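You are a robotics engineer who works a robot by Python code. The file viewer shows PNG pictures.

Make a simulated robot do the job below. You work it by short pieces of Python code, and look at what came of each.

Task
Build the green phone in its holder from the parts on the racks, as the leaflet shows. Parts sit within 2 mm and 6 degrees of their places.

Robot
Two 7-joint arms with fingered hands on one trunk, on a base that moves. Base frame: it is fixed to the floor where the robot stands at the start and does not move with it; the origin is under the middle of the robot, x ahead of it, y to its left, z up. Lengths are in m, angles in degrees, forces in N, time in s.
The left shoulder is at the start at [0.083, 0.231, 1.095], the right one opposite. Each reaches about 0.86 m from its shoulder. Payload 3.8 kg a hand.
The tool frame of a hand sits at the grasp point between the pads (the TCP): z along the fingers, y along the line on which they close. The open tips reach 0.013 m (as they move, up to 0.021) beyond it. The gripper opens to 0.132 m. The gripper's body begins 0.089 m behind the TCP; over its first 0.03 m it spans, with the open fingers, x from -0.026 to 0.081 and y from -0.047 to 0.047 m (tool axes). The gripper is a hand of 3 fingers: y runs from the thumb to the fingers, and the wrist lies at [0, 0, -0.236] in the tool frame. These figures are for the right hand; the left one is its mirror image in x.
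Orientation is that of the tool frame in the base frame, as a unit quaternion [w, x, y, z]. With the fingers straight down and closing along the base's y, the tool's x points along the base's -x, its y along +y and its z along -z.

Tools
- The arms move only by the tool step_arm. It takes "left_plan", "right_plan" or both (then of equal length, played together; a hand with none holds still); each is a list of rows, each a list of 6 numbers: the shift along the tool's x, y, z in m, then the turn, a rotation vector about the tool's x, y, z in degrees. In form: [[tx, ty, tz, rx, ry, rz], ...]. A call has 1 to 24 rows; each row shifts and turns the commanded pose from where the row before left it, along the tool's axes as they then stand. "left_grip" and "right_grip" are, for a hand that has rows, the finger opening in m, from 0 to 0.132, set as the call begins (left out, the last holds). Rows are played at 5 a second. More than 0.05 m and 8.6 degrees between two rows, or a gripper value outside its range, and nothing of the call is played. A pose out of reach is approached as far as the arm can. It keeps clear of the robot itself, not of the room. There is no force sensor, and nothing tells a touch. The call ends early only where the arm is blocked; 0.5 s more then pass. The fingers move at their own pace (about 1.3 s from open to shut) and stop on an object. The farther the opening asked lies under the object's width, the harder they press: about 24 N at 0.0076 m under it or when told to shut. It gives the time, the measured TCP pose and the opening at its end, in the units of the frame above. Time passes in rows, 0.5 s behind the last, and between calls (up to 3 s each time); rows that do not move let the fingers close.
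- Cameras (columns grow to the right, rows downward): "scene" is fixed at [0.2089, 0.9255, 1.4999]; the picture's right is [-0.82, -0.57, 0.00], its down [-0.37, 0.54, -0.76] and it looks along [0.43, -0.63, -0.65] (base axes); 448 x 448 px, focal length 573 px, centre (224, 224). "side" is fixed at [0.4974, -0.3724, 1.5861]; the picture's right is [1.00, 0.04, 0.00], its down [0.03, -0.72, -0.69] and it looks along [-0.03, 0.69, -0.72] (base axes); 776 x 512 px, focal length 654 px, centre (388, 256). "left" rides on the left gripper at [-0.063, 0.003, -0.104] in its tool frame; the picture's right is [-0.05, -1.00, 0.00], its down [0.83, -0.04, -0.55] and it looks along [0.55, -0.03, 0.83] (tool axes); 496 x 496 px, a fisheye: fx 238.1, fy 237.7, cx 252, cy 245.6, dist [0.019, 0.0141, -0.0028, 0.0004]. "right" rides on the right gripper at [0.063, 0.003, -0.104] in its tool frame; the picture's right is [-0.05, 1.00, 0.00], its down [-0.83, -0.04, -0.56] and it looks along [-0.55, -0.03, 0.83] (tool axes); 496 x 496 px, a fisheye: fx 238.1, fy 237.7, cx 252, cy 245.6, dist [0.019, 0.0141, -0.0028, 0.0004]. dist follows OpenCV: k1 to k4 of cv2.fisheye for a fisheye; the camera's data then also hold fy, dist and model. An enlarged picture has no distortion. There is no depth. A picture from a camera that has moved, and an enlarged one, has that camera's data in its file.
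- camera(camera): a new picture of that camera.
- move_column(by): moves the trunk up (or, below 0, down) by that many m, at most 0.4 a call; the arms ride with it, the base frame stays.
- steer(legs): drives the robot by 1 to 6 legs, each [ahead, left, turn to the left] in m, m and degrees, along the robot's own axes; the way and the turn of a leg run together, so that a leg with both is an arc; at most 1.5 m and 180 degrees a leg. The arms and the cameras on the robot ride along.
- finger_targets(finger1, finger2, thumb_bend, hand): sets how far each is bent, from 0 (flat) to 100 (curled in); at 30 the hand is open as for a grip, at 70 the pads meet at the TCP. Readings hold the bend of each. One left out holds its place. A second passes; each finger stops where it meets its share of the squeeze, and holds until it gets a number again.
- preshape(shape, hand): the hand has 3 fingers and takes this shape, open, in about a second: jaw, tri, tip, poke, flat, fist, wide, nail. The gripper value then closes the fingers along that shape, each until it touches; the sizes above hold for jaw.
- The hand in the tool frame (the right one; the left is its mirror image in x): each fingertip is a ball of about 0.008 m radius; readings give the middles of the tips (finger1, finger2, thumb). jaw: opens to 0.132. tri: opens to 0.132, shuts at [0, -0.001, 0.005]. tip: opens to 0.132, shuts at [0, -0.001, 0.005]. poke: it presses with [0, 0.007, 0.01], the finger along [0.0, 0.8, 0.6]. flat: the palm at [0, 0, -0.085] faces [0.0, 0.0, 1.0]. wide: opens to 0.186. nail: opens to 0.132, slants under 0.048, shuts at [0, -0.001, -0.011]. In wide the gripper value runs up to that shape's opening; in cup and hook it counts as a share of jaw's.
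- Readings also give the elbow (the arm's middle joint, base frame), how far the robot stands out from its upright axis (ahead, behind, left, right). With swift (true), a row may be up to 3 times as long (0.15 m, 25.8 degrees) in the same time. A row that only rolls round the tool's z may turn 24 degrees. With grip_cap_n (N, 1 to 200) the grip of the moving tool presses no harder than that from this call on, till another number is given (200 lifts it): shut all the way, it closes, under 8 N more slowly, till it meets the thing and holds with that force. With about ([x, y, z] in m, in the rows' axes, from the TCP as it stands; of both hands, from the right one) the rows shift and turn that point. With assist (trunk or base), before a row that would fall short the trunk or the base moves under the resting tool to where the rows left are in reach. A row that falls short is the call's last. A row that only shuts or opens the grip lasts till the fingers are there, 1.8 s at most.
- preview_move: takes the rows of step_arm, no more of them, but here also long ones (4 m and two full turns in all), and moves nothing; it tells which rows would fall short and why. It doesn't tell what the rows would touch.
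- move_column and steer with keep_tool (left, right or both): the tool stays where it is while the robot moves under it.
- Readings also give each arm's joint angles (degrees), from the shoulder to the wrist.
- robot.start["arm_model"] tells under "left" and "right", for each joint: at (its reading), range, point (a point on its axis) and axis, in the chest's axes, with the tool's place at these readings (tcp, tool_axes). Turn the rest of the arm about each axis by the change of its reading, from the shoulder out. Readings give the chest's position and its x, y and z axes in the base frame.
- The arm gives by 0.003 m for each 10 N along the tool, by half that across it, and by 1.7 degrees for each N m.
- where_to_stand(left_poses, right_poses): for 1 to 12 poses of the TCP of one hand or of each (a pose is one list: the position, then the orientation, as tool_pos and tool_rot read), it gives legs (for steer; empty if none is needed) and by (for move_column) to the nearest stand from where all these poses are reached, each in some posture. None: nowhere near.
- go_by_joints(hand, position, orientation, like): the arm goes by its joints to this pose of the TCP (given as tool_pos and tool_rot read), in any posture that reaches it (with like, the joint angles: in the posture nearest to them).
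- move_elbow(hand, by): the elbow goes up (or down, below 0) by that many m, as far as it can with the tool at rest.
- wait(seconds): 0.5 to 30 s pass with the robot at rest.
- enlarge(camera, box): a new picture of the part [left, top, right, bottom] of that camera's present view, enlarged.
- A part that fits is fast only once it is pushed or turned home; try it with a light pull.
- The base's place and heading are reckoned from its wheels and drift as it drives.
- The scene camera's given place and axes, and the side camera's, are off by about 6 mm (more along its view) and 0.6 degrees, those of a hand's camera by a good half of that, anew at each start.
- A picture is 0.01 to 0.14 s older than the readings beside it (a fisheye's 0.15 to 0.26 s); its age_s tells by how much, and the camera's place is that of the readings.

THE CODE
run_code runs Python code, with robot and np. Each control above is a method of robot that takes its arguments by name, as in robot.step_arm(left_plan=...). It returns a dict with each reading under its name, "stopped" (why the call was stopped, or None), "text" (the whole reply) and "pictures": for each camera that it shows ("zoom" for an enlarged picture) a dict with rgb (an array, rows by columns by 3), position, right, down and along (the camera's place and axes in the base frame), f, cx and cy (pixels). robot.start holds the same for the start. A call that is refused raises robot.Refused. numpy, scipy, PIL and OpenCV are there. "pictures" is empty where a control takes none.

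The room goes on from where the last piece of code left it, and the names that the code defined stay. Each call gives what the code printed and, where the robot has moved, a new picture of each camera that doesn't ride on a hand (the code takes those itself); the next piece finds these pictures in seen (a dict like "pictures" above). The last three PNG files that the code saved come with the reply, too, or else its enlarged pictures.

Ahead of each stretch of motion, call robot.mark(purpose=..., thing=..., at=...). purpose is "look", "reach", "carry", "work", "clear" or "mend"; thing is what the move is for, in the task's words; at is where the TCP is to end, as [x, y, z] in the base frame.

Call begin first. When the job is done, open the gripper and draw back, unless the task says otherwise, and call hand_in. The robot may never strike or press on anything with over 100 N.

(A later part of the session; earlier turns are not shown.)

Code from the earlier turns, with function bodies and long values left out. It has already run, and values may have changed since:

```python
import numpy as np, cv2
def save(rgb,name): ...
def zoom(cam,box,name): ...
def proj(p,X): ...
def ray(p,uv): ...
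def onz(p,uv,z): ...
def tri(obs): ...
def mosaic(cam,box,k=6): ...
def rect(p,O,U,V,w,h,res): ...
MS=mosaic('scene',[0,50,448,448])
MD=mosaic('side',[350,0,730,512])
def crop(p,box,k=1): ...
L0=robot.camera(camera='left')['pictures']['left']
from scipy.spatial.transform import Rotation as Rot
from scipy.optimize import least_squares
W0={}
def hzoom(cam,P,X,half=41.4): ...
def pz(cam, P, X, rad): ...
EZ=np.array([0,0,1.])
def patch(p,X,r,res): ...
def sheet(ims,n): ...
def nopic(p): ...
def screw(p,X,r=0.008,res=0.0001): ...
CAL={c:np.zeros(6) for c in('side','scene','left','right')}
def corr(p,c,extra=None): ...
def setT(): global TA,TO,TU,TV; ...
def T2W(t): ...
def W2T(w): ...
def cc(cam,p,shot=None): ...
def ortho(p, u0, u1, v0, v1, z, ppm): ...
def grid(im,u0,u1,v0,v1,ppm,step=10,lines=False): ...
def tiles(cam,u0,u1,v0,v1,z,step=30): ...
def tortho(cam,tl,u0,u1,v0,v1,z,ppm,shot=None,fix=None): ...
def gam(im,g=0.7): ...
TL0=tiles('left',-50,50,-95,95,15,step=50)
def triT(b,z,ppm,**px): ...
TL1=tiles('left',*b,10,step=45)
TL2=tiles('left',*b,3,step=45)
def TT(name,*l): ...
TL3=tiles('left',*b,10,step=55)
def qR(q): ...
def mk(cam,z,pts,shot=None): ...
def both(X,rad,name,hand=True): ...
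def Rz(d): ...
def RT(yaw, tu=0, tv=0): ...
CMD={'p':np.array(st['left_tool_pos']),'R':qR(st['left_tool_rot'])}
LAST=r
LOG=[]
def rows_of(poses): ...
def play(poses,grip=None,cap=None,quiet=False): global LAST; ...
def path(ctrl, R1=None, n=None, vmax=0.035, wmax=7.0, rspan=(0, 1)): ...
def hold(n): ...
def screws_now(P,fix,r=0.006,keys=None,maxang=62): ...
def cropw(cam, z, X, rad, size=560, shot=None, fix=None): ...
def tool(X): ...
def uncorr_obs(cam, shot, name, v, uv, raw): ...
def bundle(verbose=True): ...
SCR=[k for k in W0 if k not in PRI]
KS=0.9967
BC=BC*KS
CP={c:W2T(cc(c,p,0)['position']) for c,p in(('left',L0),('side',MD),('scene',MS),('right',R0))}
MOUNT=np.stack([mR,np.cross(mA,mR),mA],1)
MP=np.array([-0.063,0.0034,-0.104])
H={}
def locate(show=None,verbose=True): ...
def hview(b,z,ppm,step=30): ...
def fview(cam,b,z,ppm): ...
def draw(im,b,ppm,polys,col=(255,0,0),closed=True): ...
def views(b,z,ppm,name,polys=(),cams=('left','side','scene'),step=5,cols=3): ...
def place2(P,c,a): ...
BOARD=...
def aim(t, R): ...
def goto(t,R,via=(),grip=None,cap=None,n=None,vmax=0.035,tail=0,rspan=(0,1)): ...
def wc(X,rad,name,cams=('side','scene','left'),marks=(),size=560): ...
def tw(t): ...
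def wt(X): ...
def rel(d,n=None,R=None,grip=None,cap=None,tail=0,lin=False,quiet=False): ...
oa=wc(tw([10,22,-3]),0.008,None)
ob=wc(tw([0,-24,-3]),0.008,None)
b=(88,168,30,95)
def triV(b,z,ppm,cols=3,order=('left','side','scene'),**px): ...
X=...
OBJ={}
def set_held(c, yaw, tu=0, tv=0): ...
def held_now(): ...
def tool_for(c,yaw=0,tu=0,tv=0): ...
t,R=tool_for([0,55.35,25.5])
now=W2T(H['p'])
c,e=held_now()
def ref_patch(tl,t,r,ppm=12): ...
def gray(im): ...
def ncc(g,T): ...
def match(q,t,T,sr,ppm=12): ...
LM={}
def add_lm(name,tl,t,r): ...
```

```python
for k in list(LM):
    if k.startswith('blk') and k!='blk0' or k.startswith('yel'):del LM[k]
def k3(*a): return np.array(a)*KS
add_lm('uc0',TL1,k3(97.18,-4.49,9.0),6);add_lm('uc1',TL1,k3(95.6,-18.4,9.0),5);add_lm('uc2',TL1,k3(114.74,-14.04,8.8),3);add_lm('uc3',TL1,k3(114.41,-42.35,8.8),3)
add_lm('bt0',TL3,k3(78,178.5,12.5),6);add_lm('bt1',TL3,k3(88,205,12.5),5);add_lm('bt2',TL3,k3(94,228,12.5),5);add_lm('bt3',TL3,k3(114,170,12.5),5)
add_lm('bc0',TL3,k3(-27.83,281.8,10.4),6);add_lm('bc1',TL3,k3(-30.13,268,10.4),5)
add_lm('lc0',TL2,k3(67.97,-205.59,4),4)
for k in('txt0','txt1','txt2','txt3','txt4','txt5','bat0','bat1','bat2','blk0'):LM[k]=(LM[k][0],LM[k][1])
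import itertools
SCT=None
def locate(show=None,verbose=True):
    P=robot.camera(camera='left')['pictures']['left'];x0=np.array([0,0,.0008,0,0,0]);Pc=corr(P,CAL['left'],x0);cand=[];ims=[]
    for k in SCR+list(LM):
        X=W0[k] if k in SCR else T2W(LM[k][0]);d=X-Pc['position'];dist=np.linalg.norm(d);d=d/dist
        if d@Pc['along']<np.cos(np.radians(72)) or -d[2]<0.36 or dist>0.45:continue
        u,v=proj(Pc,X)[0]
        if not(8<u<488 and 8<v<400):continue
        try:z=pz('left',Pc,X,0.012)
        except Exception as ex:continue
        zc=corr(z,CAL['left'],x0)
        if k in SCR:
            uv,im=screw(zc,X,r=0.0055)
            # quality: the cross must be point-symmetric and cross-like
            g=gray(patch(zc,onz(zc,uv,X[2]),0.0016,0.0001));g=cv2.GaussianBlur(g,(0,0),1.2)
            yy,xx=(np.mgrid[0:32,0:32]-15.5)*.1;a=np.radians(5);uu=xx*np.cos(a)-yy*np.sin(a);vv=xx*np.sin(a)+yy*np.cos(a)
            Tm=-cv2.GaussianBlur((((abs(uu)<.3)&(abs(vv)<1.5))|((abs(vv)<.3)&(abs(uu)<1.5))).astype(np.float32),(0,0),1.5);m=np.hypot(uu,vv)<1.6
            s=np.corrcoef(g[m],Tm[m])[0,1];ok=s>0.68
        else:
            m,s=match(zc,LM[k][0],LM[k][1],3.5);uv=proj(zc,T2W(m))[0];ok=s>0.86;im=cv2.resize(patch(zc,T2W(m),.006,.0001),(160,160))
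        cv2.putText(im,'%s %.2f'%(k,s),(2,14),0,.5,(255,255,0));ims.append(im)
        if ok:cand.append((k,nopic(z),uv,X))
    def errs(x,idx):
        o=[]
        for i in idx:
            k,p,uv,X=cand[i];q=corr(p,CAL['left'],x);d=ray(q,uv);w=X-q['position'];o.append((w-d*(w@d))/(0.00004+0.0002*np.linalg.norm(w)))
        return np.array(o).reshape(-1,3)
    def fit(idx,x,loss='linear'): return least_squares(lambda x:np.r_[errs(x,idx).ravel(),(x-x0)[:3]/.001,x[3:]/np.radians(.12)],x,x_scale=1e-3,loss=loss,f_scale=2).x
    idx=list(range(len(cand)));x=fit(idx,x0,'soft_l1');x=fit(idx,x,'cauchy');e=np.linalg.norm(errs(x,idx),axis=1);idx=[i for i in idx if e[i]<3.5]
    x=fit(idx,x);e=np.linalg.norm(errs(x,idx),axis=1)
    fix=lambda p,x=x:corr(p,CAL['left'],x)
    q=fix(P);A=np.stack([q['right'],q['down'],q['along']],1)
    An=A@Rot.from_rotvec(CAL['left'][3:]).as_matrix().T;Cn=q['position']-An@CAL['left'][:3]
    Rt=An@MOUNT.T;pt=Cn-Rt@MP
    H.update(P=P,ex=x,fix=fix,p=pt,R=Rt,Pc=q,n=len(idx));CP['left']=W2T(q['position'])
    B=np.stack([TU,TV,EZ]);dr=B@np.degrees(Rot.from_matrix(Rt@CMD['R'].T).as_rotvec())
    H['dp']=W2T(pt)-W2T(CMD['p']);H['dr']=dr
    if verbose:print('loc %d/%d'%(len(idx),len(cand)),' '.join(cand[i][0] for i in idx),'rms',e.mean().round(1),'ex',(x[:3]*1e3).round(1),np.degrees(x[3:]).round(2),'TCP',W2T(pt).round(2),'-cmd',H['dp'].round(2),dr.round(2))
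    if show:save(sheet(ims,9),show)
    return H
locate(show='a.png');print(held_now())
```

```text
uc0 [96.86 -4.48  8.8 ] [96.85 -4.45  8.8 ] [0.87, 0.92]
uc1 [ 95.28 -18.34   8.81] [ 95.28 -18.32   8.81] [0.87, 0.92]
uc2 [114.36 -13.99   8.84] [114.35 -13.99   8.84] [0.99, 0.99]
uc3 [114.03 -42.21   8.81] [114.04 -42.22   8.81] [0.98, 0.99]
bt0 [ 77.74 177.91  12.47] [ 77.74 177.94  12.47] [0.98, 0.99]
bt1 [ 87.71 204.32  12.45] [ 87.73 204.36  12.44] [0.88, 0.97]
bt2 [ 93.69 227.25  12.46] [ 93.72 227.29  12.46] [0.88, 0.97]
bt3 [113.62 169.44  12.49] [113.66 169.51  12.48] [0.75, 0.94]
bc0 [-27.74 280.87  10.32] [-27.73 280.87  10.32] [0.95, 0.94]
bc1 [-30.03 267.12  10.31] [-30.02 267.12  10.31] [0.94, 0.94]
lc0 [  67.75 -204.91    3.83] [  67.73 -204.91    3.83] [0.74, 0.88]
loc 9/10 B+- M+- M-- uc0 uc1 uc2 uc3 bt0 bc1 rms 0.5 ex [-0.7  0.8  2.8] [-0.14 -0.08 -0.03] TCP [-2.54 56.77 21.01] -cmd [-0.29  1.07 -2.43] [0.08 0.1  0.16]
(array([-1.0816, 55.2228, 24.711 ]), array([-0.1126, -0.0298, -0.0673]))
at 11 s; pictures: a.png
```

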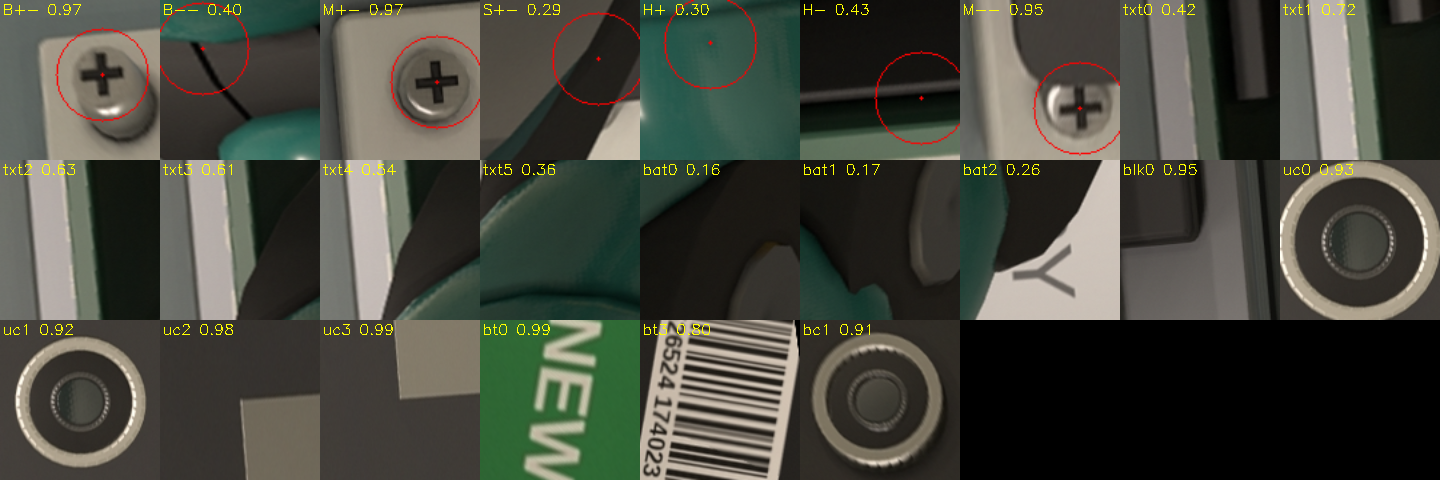

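```python
from scipy.ndimage import map_coordinates,gaussian_filter
def rectpoly(a,b,c=(0,0)): return np.array([[-a,-b],[a,-b],[a,b],[-a,b]])/2+np.asarray(c)
def segs_of(P,z=0,kind='sil',trim=0.6):
    P=np.asarray(P,float);A=np.sum(P[:,0]*np.roll(P[:,1],-1)-P[:,1]*np.roll(P[:,0],-1))
    if A<0:P=P[::-1]
    out=[]
    for a,b in zip(P,np.roll(P,-1,0)):
        L=np.linalg.norm(b-a);d=(b-a)/L;n=np.array([d[1],-d[0]])
        if L<2*trim+.1:continue
        for s in np.linspace(trim,L-trim,int(np.clip((L-2*trim)/1.0,2,24))):out.append(np.r_[a+d*s,z,n,0,kind=='sil'])
    return np.array(out)
def circ_of(r,c=(0,0),z=0,kind='flat',n=32):
    a=np.arange(n)*2*np.pi/n;return np.stack([c[0]+r*np.cos(a),c[1]+r*np.sin(a),0*a+z,np.cos(a),np.sin(a),0*a,0*a+(kind=='sil')],1)
def poseR(x): return Rot.from_euler('zxy',x[3:6],degrees=True).as_matrix()
def fit_part(M,x0,name='a.png',cams=('left','side','scene'),rng=(1.5,.8,.4,.3),sig=(2,2,2,4,3,3),ppm=None,margin=5,cols=3,verbose=True):
    x0=np.array(x0,float);Pw=M[:,:3]@poseR(x0).T+x0[:3]
    b=(np.floor(Pw[:,0].min()-margin),np.ceil(Pw[:,0].max()+margin),np.floor(Pw[:,1].min()-margin),np.ceil(Pw[:,1].max()+margin));z=x0[2]
    if ppm is None:ppm=int(np.clip(560/max(b[3]-b[2],(b[1]-b[0])*.75),7,24))
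    IM={c:(hview(b,z,ppm) if c=='left' else fview(c,b,z,ppm)) for c in cams}
    G={c:gaussian_filter(IM[c].astype(np.float32),(ppm*.07,ppm*.07,0)) for c in cams}
    def onpl(c,P): C=CP[c];return C[:2]+(P[:,:2]-C[:2])*((C[2]-z)/(C[2]-P[:,2]))[:,None]
    def pix(q): return np.stack([(b[3]-q[...,1])*ppm-.5,(b[1]-q[...,0])*ppm-.5],-1)
    x=x0.copy()
    for rg in rng:
        ob={}
        for c in cams:
            R=poseR(x);P=M[:,:3]@R.T+x[:3];N=M[:,3:6]@R.T;vd=CP[c]-P;vd/=np.linalg.norm(vd,axis=1)[:,None]
            use=(M[:,6]==0)|(np.sum(vd*N,1)<0.02);q=onpl(c,P);n=N[:,:2]/np.linalg.norm(N[:,:2],axis=1)[:,None];tg=np.stack([-n[:,1],n[:,0]],1)
            s=np.arange(-rg-.1,rg+.101,.04);prof=0
            for dt in(-.3,0,.3):
                xy=pix(q[:,None]+n[:,None]*s[None,:,None]+tg[:,None]*dt);prof=prof+np.stack([map_coordinates(G[c][...,k],[xy[...,1],xy[...,0]],order=1,mode='nearest') for k in range(3)],-1)/3
            g=np.linalg.norm(np.gradient(prof,axis=1),axis=2)/.04;gw=g*np.exp(-.5*(s/rg)**2);j=gw.argmax(1)
            for _ in range(3):
                jj=np.clip(j,1,len(s)-2);ar=np.arange(len(j));j=jj+np.where(g[ar,jj+1]>g[ar,jj],1,np.where(g[ar,jj-1]>g[ar,jj],-1,0))
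            ok=use&(j>1)&(j<len(s)-2)&(g[np.arange(len(j)),j]>35)
            ob[c]=(np.where(ok)[0],(q+n*s[j][:,None])[ok],n[ok])
        def res(x):
            P=M[:,:3]@poseR(x).T+x[:3];return np.concatenate([np.sum((onpl(c,P[i])-q)*n,1)/(.07 if c=='left' else .09) for c,(i,q,n) in ob.items()])
        x=least_squares(lambda x:np.r_[res(x),(x-x0)/np.array(sig)],x,loss='cauchy',f_scale=max(1,rg*3)).x
    ims=[];info=[];P=M[:,:3]@poseR(x).T+x[:3]
    for c in cams:
        im=grid(IM[c],*b,ppm,5);i,q,n=ob[c];e=np.sum((onpl(c,P[i])-q)*n,1);good=set(i[abs(e)<.15]);info.append('%s %d/%d'%(c,len(good),len(i)))
        for k,p in enumerate(pix(onpl(c,P))):cv2.circle(im,(int(round(p[0])),int(round(p[1]))),1,(255,0,0) if k in good else (0,120,255),-1)
        ims.append(im)
    if name:save(sheet(ims,min(cols,len(ims))),name)
    if verbose:print('fit',x.round(2),info)
    return x
def loc2(P,c,a): return place2(np.asarray(P,float)-np.asarray(c)[:2],[0,0],-a)
MBOARD=np.vstack([segs_of(BOARD)])
c,e=held_now();x=fit_part(MBOARD,np.r_[c,e])
```

```text
fit [-0.64 55.23 25.35 -0.44 -0.59  0.78] ['left 70/82', 'side 47/60', 'scene 15/21']
at 11 s; pictures: a.png
```

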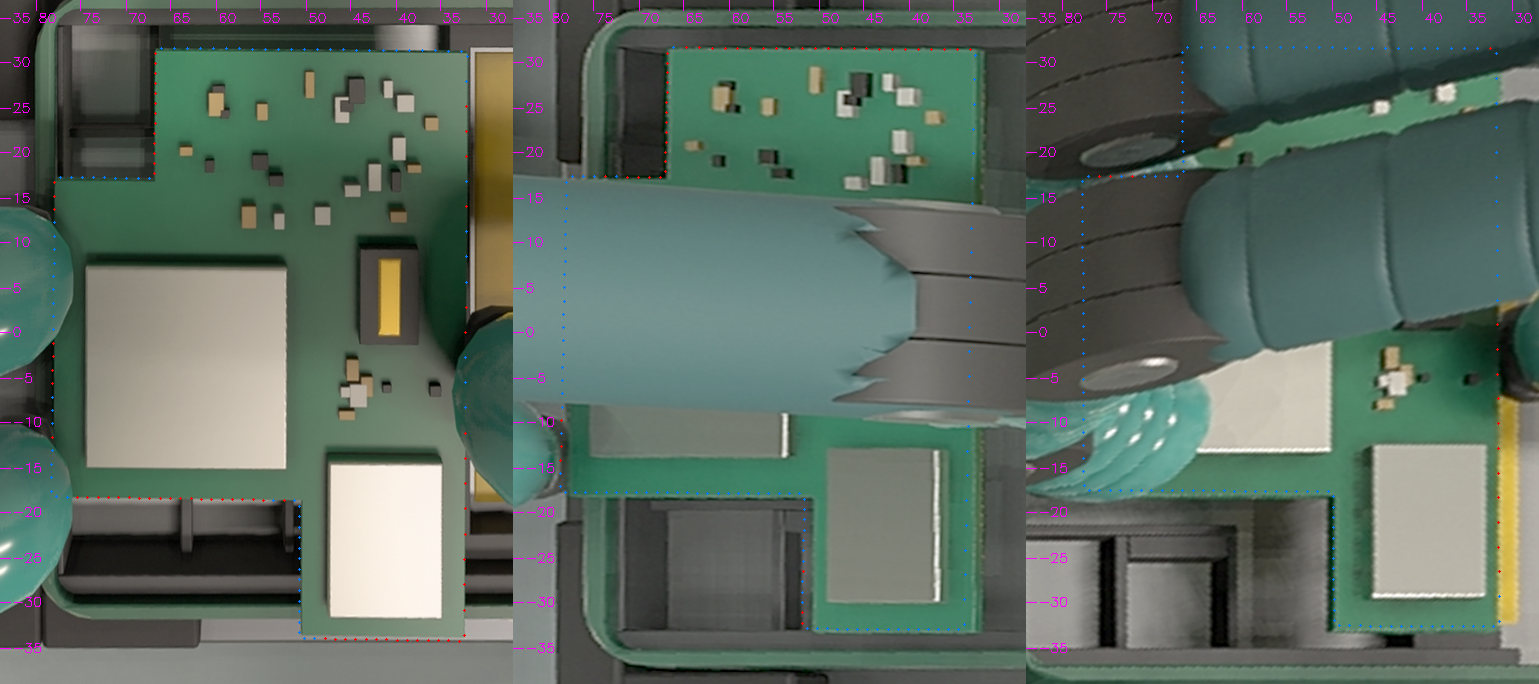

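```python
def px2T(b,ppm,pts): return np.array([[b[1]-y/ppm,b[3]-x/ppm] for x,y in pts])
bb=(85,180,-70,105)
sh1=loc2(px2T(bb,8,[(190,334),(367,347),(353,521),(177,508)])*KS,BC,-4.54);sh2=loc2(px2T(bb,8,[(390,520),(490,527),(479,662),(380,655)])*KS,BC,-4.54)
gs=loc2(px2T(bb,8,[(447,342),(467,343),(462,411),(442,410)])*KS,BC,-4.54);print(sh1,sh2,gs)
def boxof(P): c=P.mean(0);d=np.abs(P-c).mean(0)*2;return rectpoly(d[0],d[1],c)
def soft(M,thr): M=M.copy();M[:,5]=-thr;return M   # tolerate a grazing view of the side face
MBOARD=np.vstack([soft(segs_of(BOARD),.2),soft(segs_of(boxof(sh1),1.47),.15),soft(segs_of(boxof(sh2),1.47),.15),segs_of(boxof(gs),1.9)])
x=fit_part(MBOARD,np.r_[-.8,55.2,25.2,0,-.3,.35],sig=(2,2,2,2,.5,.5))
```

```text
[[  8.842   19.1315]
 [  8.973   -2.9795]
 [-12.7753  -2.9567]
 [-12.8964  19.0301]] [[-12.2862  -7.5421]
 [-12.1694 -20.0308]
 [-29.0444 -19.996 ]
 [-29.1514  -7.6315]] [[ 10.3829 -12.866 ]
 [ 10.4559 -15.3598]
 [  1.9613 -15.4094]
 [  1.8882 -12.9156]]
fit [-1.04 55.06 25.04  0.13 -1.12 -0.1 ] ['left 116/196', 'side 118/153', 'scene 42/58']
at 11 s; pictures: a.png
```

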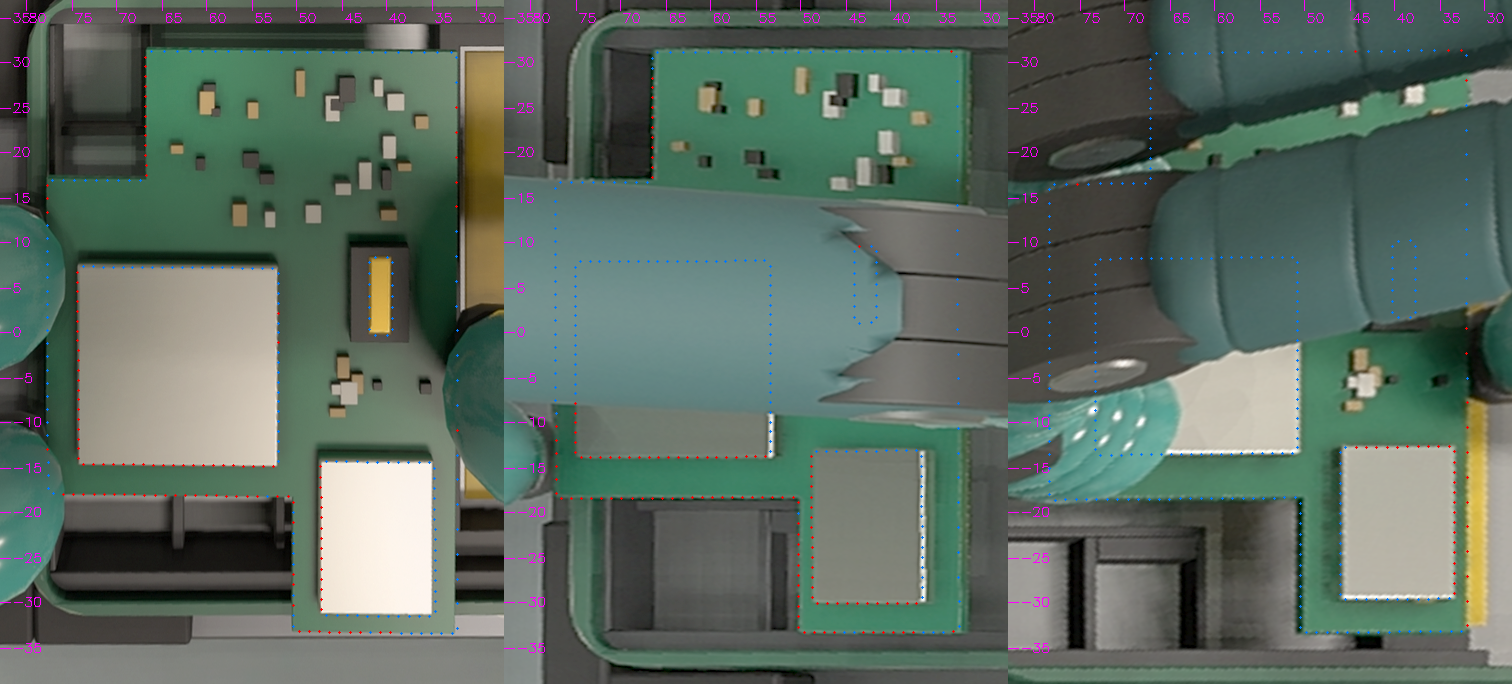

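```python
set_held([-1.0,55.08,25.05],0.05)
rel([1.0,0.27,-4.0],n=3)
locate();c,e=held_now();print(c,e)
x=fit_part(MBOARD,np.r_[c,e],sig=(2,2,2,2,.3,.3))
```

```text
held at [-1.56 -1.68 -4.03]
t 11.8 n 3 cmdT [-1.3 56.  19.4] err [ 1.9  1.5 -0. ] [-0.08 -0.01  0.06] w 0.0375 stopped None
loc 8/9 B+- M+- M-- uc0 uc1 uc2 uc3 bt0 rms 0.5 ex [-0.3  0.3  1.2] [ 0.05 -0.14  0.02] TCP [-1.1  56.67 18.81] -cmd [ 0.16  0.7  -0.63] [ 0.   -0.08  0.02]
[ 0.4268 54.9788 22.8581] [-0.0854 -0.0794 -0.1749]
fit [ 0.49 55.06 22.33 -0.06  0.89  0.39] ['left 119/161', 'side 111/124', 'scene 25/52']
at 12 s; pictures: scene, side, a.png
```

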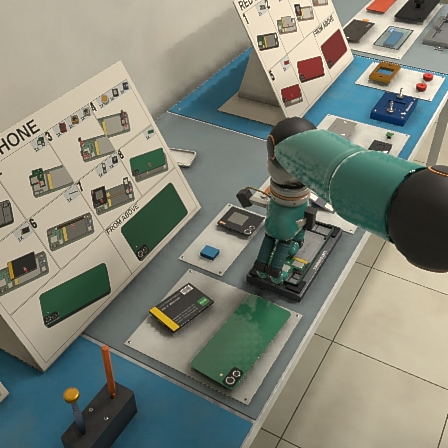

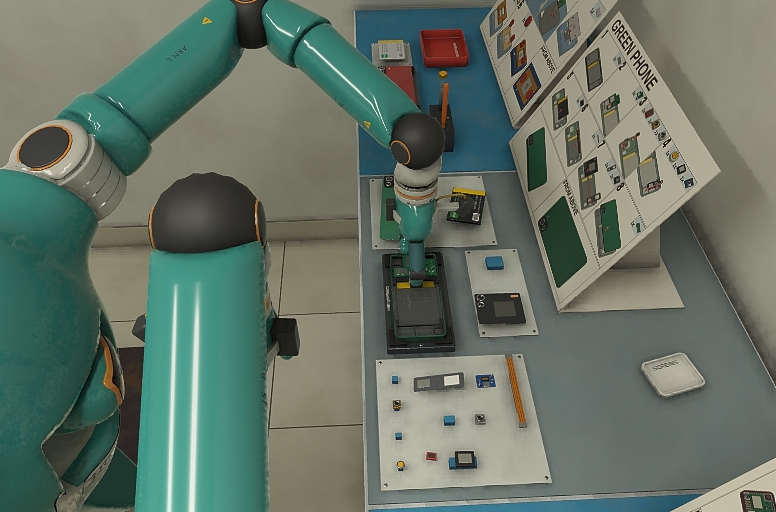

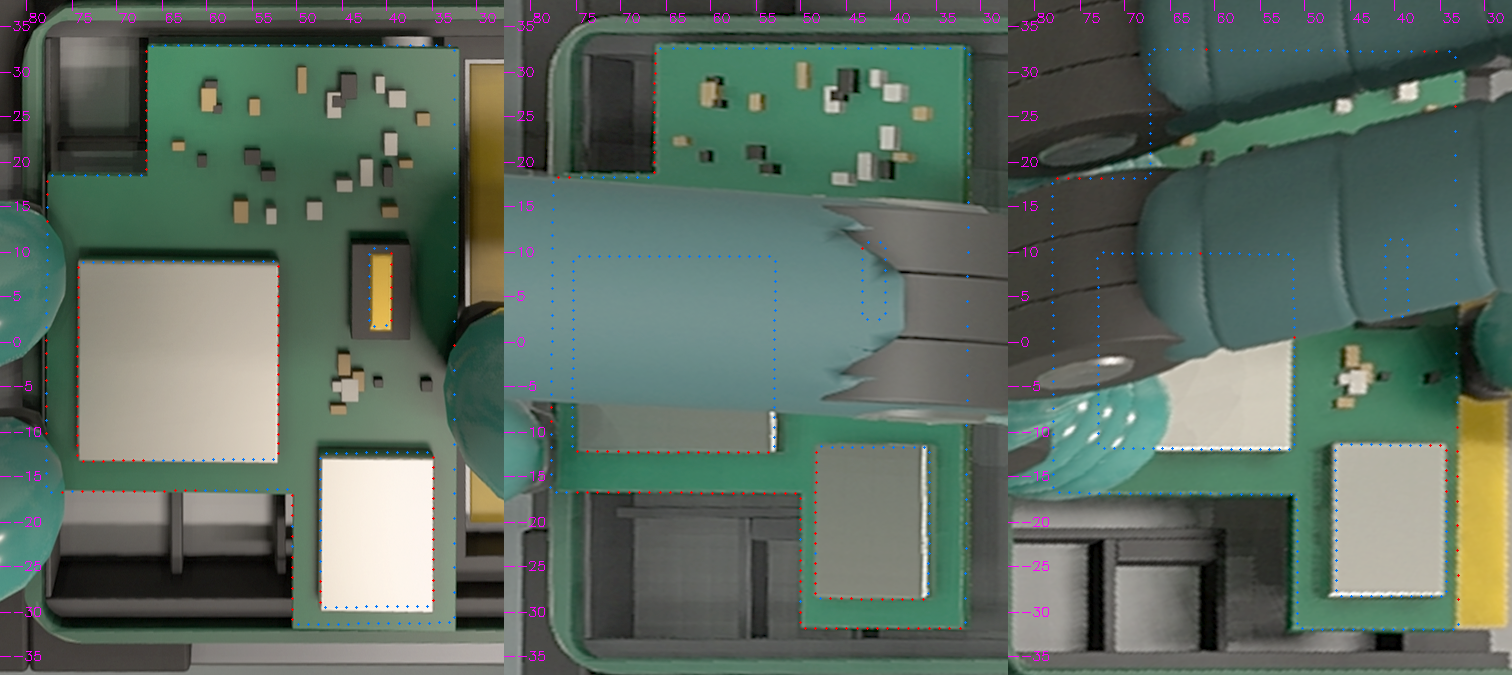

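```python
print(LAST['text'])
locate();print(H['P']['age_s']);c,e=held_now();print(c,e)
x=fit_part(MBOARD,np.r_[c,e],sig=(2,2,2,2,.3,.3))
oa=wc(tw([12,24,-3]),0.012,'b.png')
```

```text
t: 11.8
left_tool_pos: [0.5069, 0.3255, 0.8452]
left_tool_rot: [0.002, -0.04, 0.999, -0.001]
left_width: 0.0375
left_shape: nail
left_bend: [63.0, 63.0, 44.0]
left_fingertips: [[-0.0122, 0.0256, -0.0106], [0.0118, 0.0257, -0.0113], [0.0, -0.0288, -0.0114]]
left_joint angles: [122.8, 85.0, -105.0, 104.0, -77.4, 71.0, -45.0]
left_elbow: [0.2685, 0.4876, 1.1717]
right_tool_pos: [0.366, -0.063, 1.0576]
right_tool_rot: [0.0, 0.001, 1.0, 0.0]
right_width: 0.1319
right_shape: jaw
right_bend: [30.0, 30.0, 30.0]
right_fingertips: [[0.0118, 0.0743, 0.0056], [-0.0128, 0.0738, 0.0053], [0.0001, -0.0752, 0.0035]]
right_joint angles: [123.6, 51.8, -51.1, 114.5, 116.1, -109.7, 8.0]
right_elbow: [0.3784, -0.3394, 1.1808]
left joints allow a turn about the tool's z of: [120.0, -220.0]
trunk travel left (down, up): [-0.38, 0.102]
robot x, y, heading: [-0.003, 0.0008, 0.0]
stands out: [0.594, 0.28, 0.565, 0.409]
chest position: [0.0393, -0.0004, 1.0785]
chest axes: [[0.8965, 0.0, -0.443], [0.0, 1.0, 0.0], [0.443, 0.0, 0.8965]]
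loc 8/9 B+- M+- M-- uc0 uc1 uc2 uc3 bt0 rms 0.5 ex [-0.3  0.3  1.2] [ 0.05 -0.14  0.02] TCP [-1.09 56.67 18.81] -cmd [ 0.16  0.7  -0.63] [ 0.   -0.08  0.02]
0.207
[ 0.4272 54.9792 22.8578] [-0.0854 -0.0795 -0.1748]
fit [ 0.49 55.06 22.34 -0.05  0.82  0.37] ['left 115/163', 'side 111/123', 'scene 20/50']
at 12 s; pictures: a.png, b.png
```

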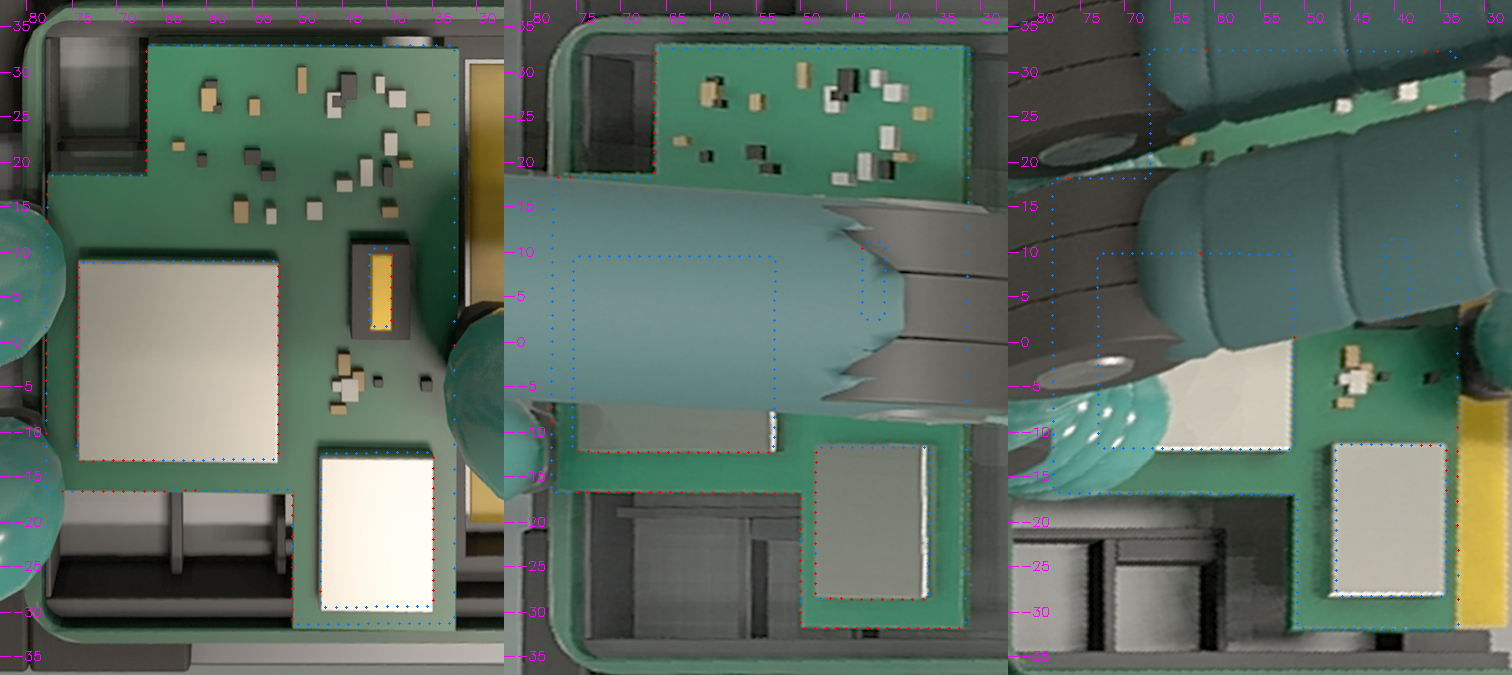

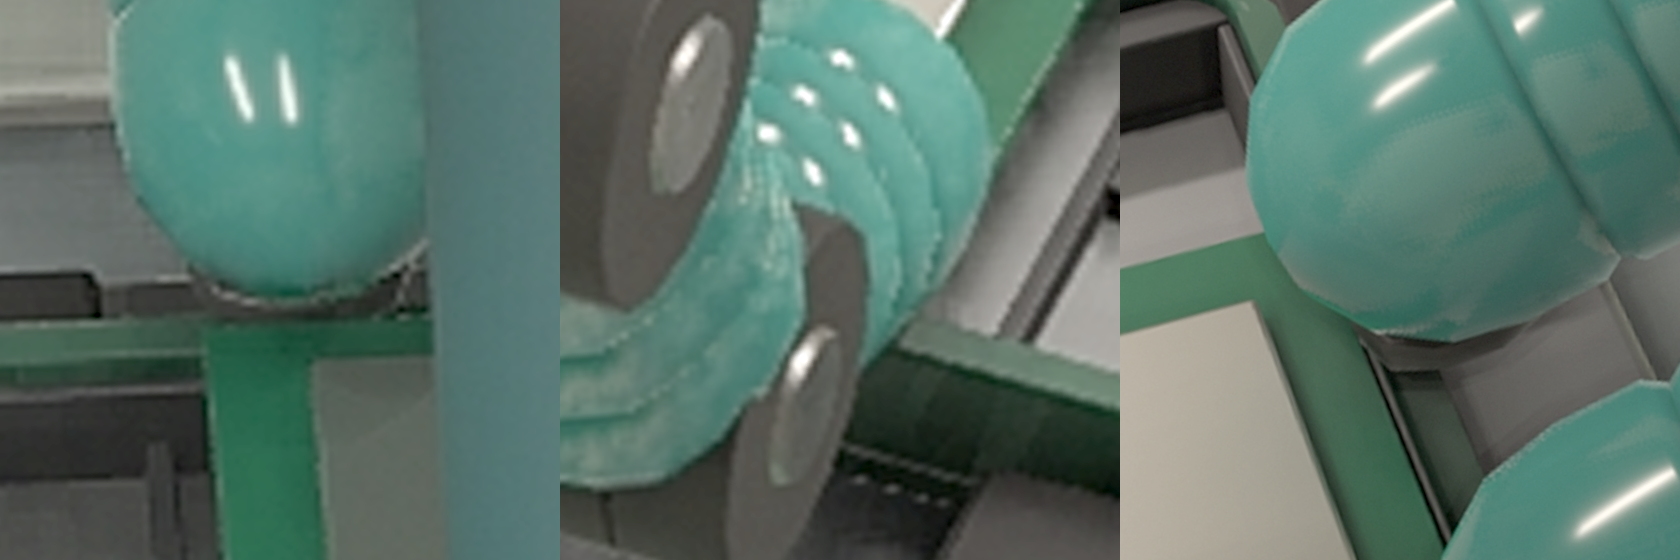

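```python
def settle(s=0.6):
    global LAST
    LAST=robot.wait(seconds=s);print('t',LAST['t'],'read-cmd',((np.array(LAST['left_tool_pos'])-CMD['p'])*1e3).round(1),'w',LAST['left_width'])
settle();locate();c,e=held_now();print(c,e)
x=fit_part(MBOARD,np.r_[c,e],sig=(2,2,2,2,.3,.3))
```

```text
t 12.4 read-cmd [ 1.9  1.4 -0. ] w 0.0375
loc 8/9 B+- M+- M-- uc0 uc1 uc2 uc3 bt0 rms 0.6 ex [-0.6 -0.7  2.1] [ 0.06 -0.15  0.02] TCP [-0.68 56.91 17.48] -cmd [ 0.57  0.94 -1.96] [ 0.01 -0.1   0.02]
[ 0.8355 55.2188 21.5278] [-0.0878 -0.0723 -0.1947]
fit [ 0.79 55.32 21.57 -0.31 -0.76 -0.43] ['left 157/209', 'side 110/159', 'scene 55/61']
at 12 s; pictures: scene, side, a.png
```

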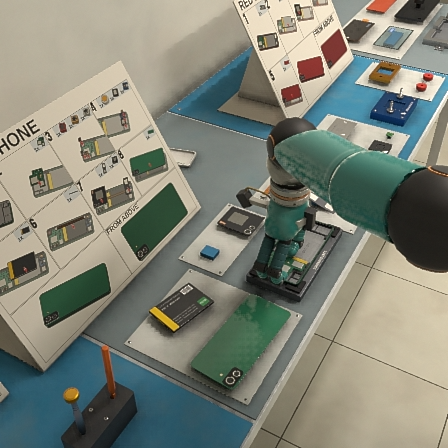

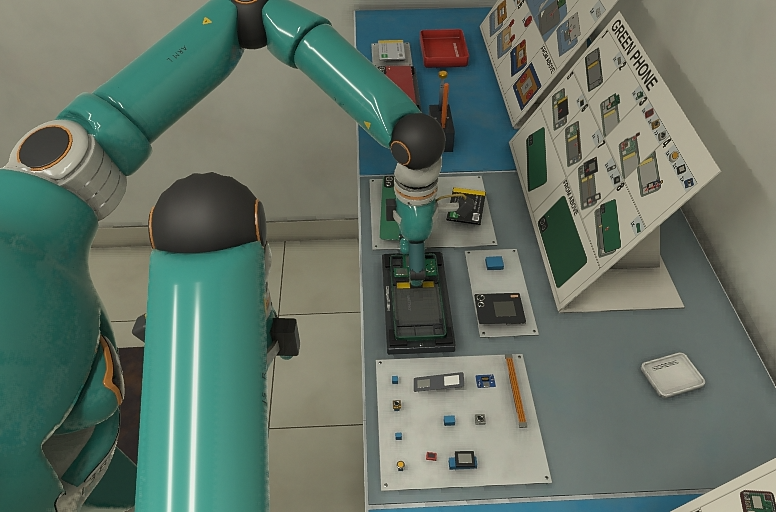

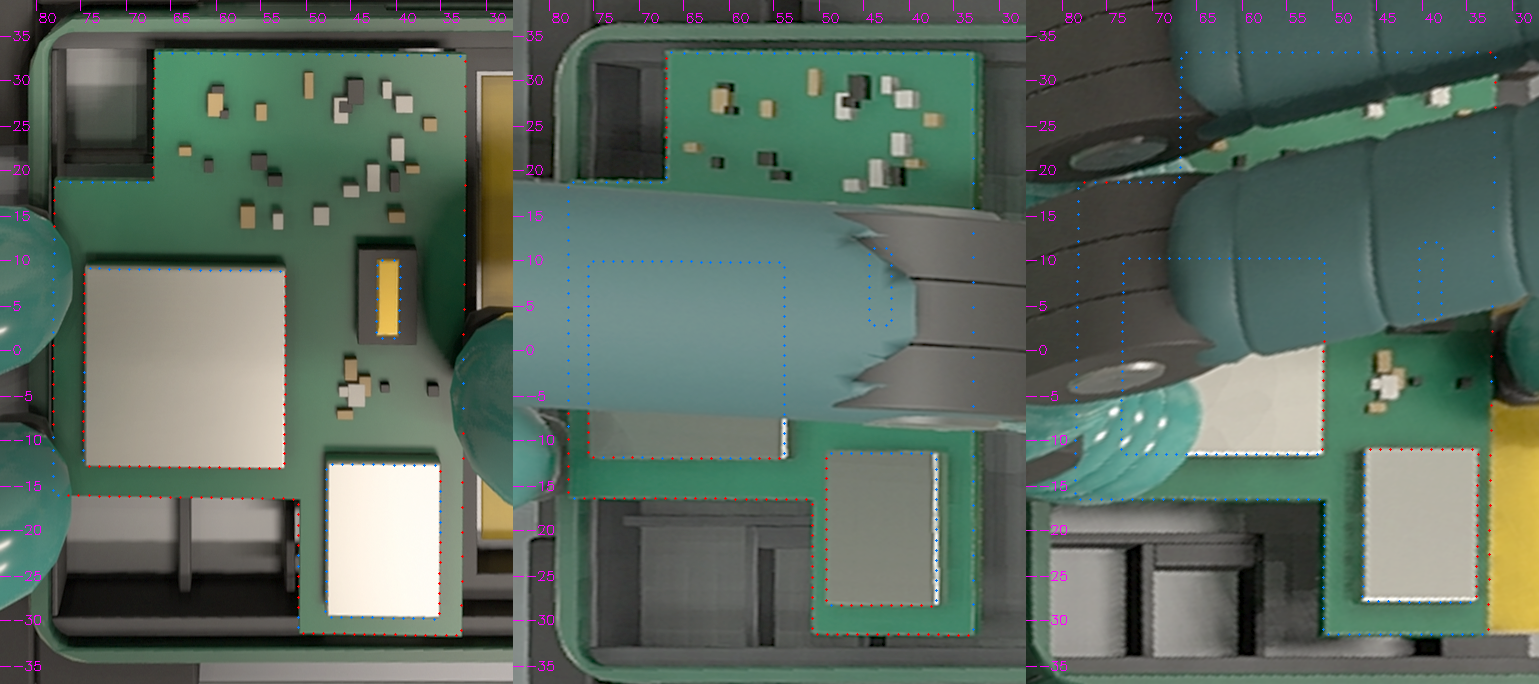

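```python
rel([-0.8,0.05,-0.4],n=1,R=Rz(0.15)@CMD['R'],tail=1);settle(0.5);locate();c,e=held_now();print(c,e)
x=fit_part(MBOARD,np.r_[c,e],sig=(2,2,2,2,.3,.3))
```

```text
t 12.9 n 2 cmdT [-2.1 56.  19. ] err [0.9 1.6 0.7] [-0.08 -0.01 -0.09] w 0.0375 stopped None
t 13.4 read-cmd [0.8 1.7 0.6] w 0.0375
loc 8/9 B+- M+- M-- uc0 uc1 uc2 uc3 bt0 rms 0.4 ex [-1.  -0.6  2.5] [ 0.06 -0.04  0.05] TCP [-1.16 57.71 17.46] -cmd [ 0.89  1.69 -1.59] [ 0.01 -0.1  -0.14]
[ 0.3583 56.0212 21.4989] [-0.1039 -0.0702 -0.1996]
fit [ 0.32 56.13 21.56 -0.4  -0.74 -0.45] ['left 159/210', 'side 92/168', 'scene 54/59']
at 13 s; pictures: scene, side, a.png
```

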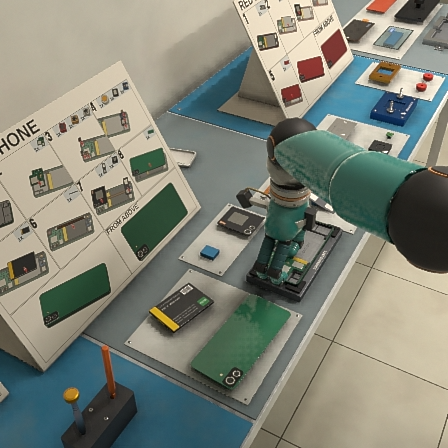

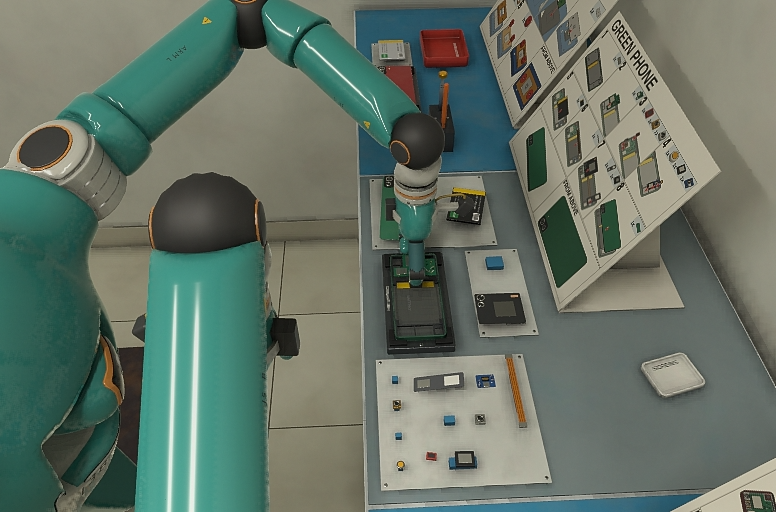

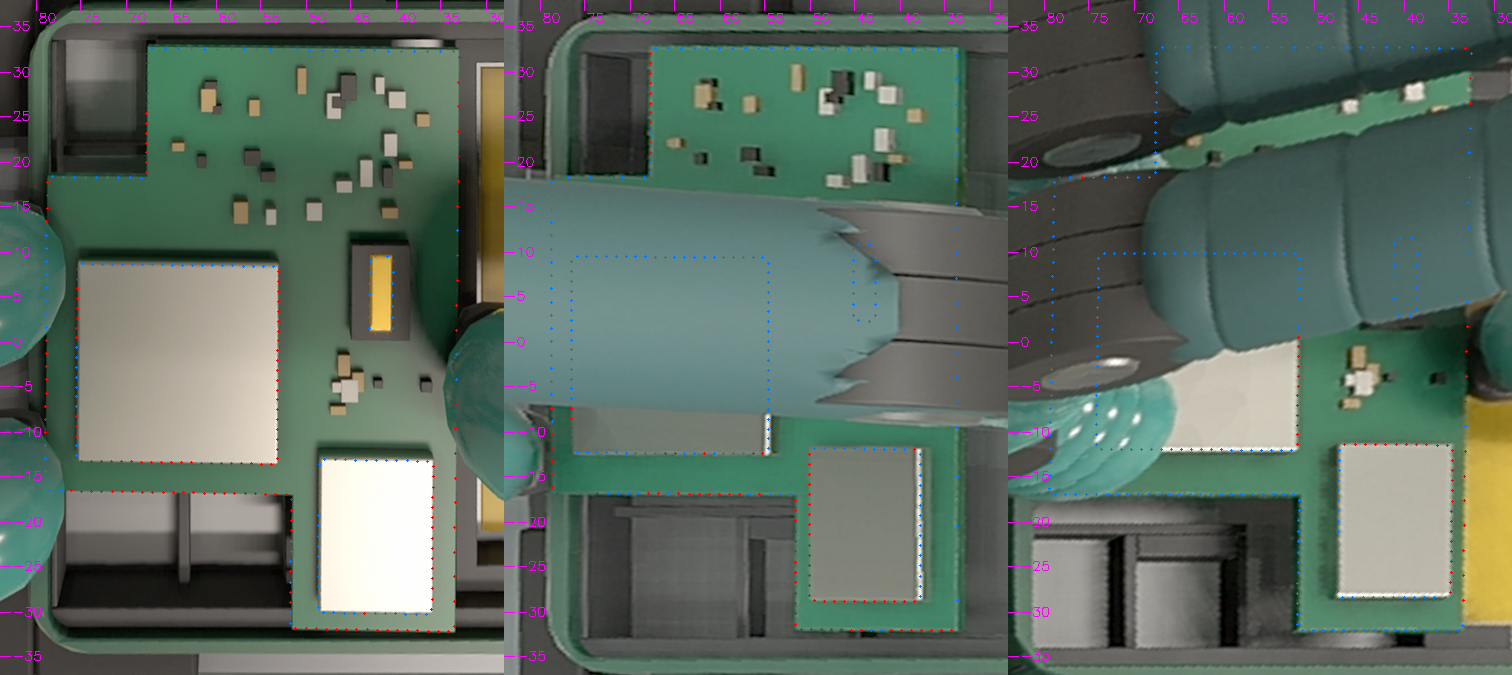

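```python
for p,R,r in LOG:print(r['t'],W2T(p).round(1),r['left_joint angles'],r['left_elbow'],r['chest position'],r['chest axes'][0],r['trunk travel left (down, up)'])
print(LAST['left_joint angles'],LAST['left_elbow'],LAST['chest position'],LAST['left_fingertips'])
oa=wc(tw([12,24,-3]),0.012,None);ob=wc(tw([-12,24,-3]),0.012,None);save(np.vstack([oa['im'],ob['im']]),'b.png')
```

```text
4.0 [130.2  64.   65.7] [122.2, 65.5, -102.1, 61.0, -67.7, 81.5, -71.5] [0.3483, 0.4087, 1.1635] [0.04, 0.0012, 1.0795] [0.8969, -0.0001, -0.4421] [-0.375, 0.107]
5.9 [125.6  60.7   5.7] [116.7, 65.2, -102.2, 64.5, -69.5, 74.8, -69.2] [0.3496, 0.4161, 1.139] [0.0399, 0.001, 1.0795] [0.897, 0.0, -0.4421] [-0.38, 0.102]
7.0 [125.6  60.7   5.7] [116.8, 65.2, -102.2, 64.5, -69.5, 74.8, -69.2] [0.3496, 0.4161, 1.139] [0.0399, 0.001, 1.0795] [0.897, 0.0, -0.4421] [-0.38, 0.102]
8.9 [125.6  60.7  15.7] [117.5, 65.5, -101.9, 64.5, -69.4, 75.9, -69.3] [0.353, 0.4128, 1.1439] [0.0399, 0.0009, 1.0795] [0.897, 0.0, -0.4421] [-0.38, 0.102]
11.1 [-2.3 55.7 23.4] [123.3, 85.2, -105.0, 104.3, -77.2, 71.4, -44.7] [0.2681, 0.4865, 1.1718] [0.0394, -0.0005, 1.0785] [0.8965, 0.0, -0.443] [-0.38, 0.102]
11.8 [-1.3 56.  19.4] [122.8, 85.0, -105.0, 104.0, -77.4, 71.0, -45.0] [0.2685, 0.4876, 1.1717] [0.0393, -0.0004, 1.0785] [0.8965, 0.0, -0.443] [-0.38, 0.102]
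12.9 [-2.1 56.  19. ] [122.8, 85.2, -105.0, 104.1, -77.4, 71.0, -45.0] [0.2728, 0.487, 1.1725] [0.0393, -0.0004, 1.0785] [0.8966, 0.0, -0.4429] [-0.38, 0.102]
[122.8, 85.2, -105.0, 104.1, -77.4, 71.0, -45.0] [0.2728, 0.487, 1.1725] [0.0393, -0.0004, 1.0785] [[-0.0122, 0.0256, -0.0106], [0.0118, 0.0257, -0.0113], [0.0, -0.0288, -0.0114]]
at 13 s; pictures: b.png
```

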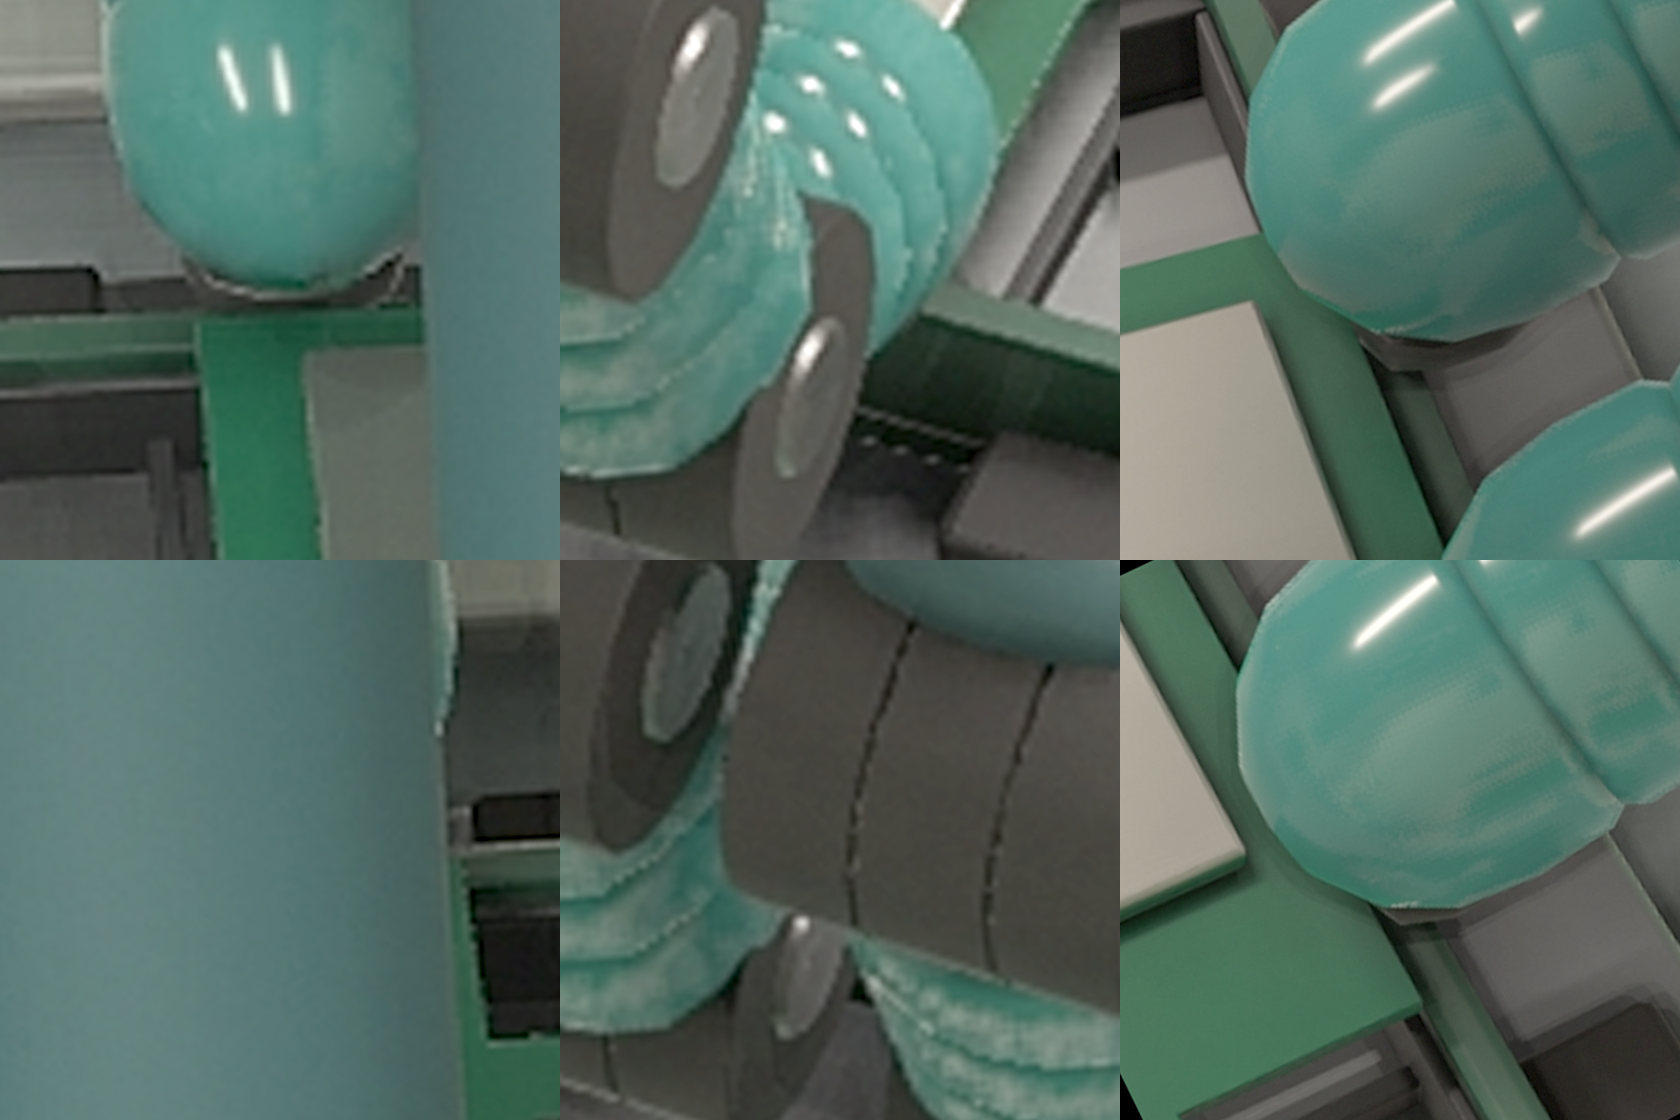

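```python
AM=robot.start['arm_model']['left']
def fk(q,r=None):
    r=r or LAST;Cp=np.array(r['chest position']);Ca=np.array(r['chest axes']).T
    R=np.eye(3);t=np.zeros(3);ax=[];pts=[]
    for j in range(7):
        a=R@np.array(AM['axis'][j]);a/=np.linalg.norm(a);p=R@np.array(AM['point'][j])+t;ax.append(Ca@a);pts.append(Cp+Ca@p)
        Q=Rot.from_rotvec(a*np.radians(q[j]-AM['at'][j])).as_matrix();R=Q@R;t=Q@(t-p)+p
    tcp=Cp+Ca@(R@np.array(AM['tcp'])+t);B=np.stack([TU,TV,EZ])
    J=np.array([np.r_[B@np.cross(a,tcp-p)*1e3*np.pi/180,B@a] for a,p in zip(ax,pts)]).T   # mm per deg, deg per deg
    return tcp,J
tcp,J=fk(LAST['left_joint angles']);print(tcp,LAST['left_tool_pos']);print(J.round(2))
Jp=np.linalg.pinv(J)
print('asked',(Jp@[-0.8,0.05,-0.4,0,0,0.15]).round(3))
print('seen ',(Jp@[-0.48,0.8,-0.02,0,0,-0.01]).round(3))
print('null',np.linalg.svd(J)[2][-1].round(2))
print('before asked',(Jp@[1,.27,-4,0,0,0]).round(3))
for i in range(1,len(LOG)):print(np.array(LOG[i][2]['left_joint angles'])-LOG[i-1][2]['left_joint angles'])
```

```text
[0.505  0.3249 0.8453] [0.505, 0.3257, 0.8454]
[[ 4.2   0.09  3.58 -5.09 -2.78 -2.9   0.  ]
 [-2.96  6.48 -4.46 -3.92 -2.74  2.94 -0.  ]
 [ 7.12  1.61  5.26 -1.25 -0.   -0.01  0.  ]
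 [-0.21 -0.15 -0.56 -0.06 -0.66  0.71 -0.  ]
 [-0.94 -0.24 -0.78  0.38  0.67  0.7   0.  ]
 [-0.26  0.96 -0.28 -0.92  0.32  0.    1.  ]]
asked [-0.014  0.093 -0.038  0.199 -0.075 -0.066  0.254]
seen  [-0.006  0.154 -0.02   0.095 -0.028 -0.003 -0.068]
null [-0.57  0.07  0.75  0.01 -0.18  0.27  0.06]
before asked [-0.433 -0.275 -0.156 -0.27  -0.192 -0.516 -0.082]
[-5.5 -0.3 -0.1  3.5 -1.8 -6.7  2.3]
[0.1 0.  0.  0.  0.  0.  0. ]
[ 0.7  0.3  0.3  0.   0.1  1.1 -0.1]
[ 5.8 19.7 -3.1 39.8 -7.8 -4.5 24.6]
[-0.5 -0.2  0.  -0.3 -0.2 -0.4 -0.3]
[0.  0.2 0.  0.1 0.  0.  0. ]
at 13 s; pictures: none, as the robot has not moved
```

```python
FINE=[]
def fine(d,dyaw=0,n=1):
    p0_,R0_=H['p'].copy(),H['R'].copy();q0=np.array(LAST['left_joint angles'])
    rel(d,n=n,R=Rz(dyaw)@CMD['R'],tail=1,quiet=True);settle(0.5);locate(verbose=False)
    got=np.r_[W2T(H['p'])-W2T(p0_),np.stack([TU,TV,EZ])@np.degrees(Rot.from_matrix(H['R']@R0_.T).as_rotvec())]
    Jp=np.linalg.pinv(fk(q0)[1]);ask=np.r_[d,0,0,dyaw];FINE.append((q0,ask,got))
    print('ask',ask.round(2),'got',got.round(2),'n',H['n'],'dp',H['dp'].round(2));print('   dq ask',(Jp@ask).round(3),'got',(Jp@got).round(3))
    if OBJ:c,e=held_now();print('   held',c.round(2),e.round(2))
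fine([-0.3,-0.7,0])
```

```text
t 14.4 read-cmd [2.7 2.  1.2] w 0.0375
ask [-0.3 -0.7  0.   0.   0.   0. ] got [-0.4  -1.26 -0.05 -0.   -0.01  0.03] n 8 dp [ 0.79  1.13 -1.64]
   dq ask [ 0.023 -0.04   0.005  0.098 -0.022 -0.009  0.144] got [ 0.034 -0.089  0.008  0.148 -0.039 -0.027  0.276]
   held [-0.04 54.76 21.45] [-0.07 -0.07 -0.21]
at 14 s; pictures: scene, side, 618_zoom.png, 619_zoom.png, 620_zoom.png
```

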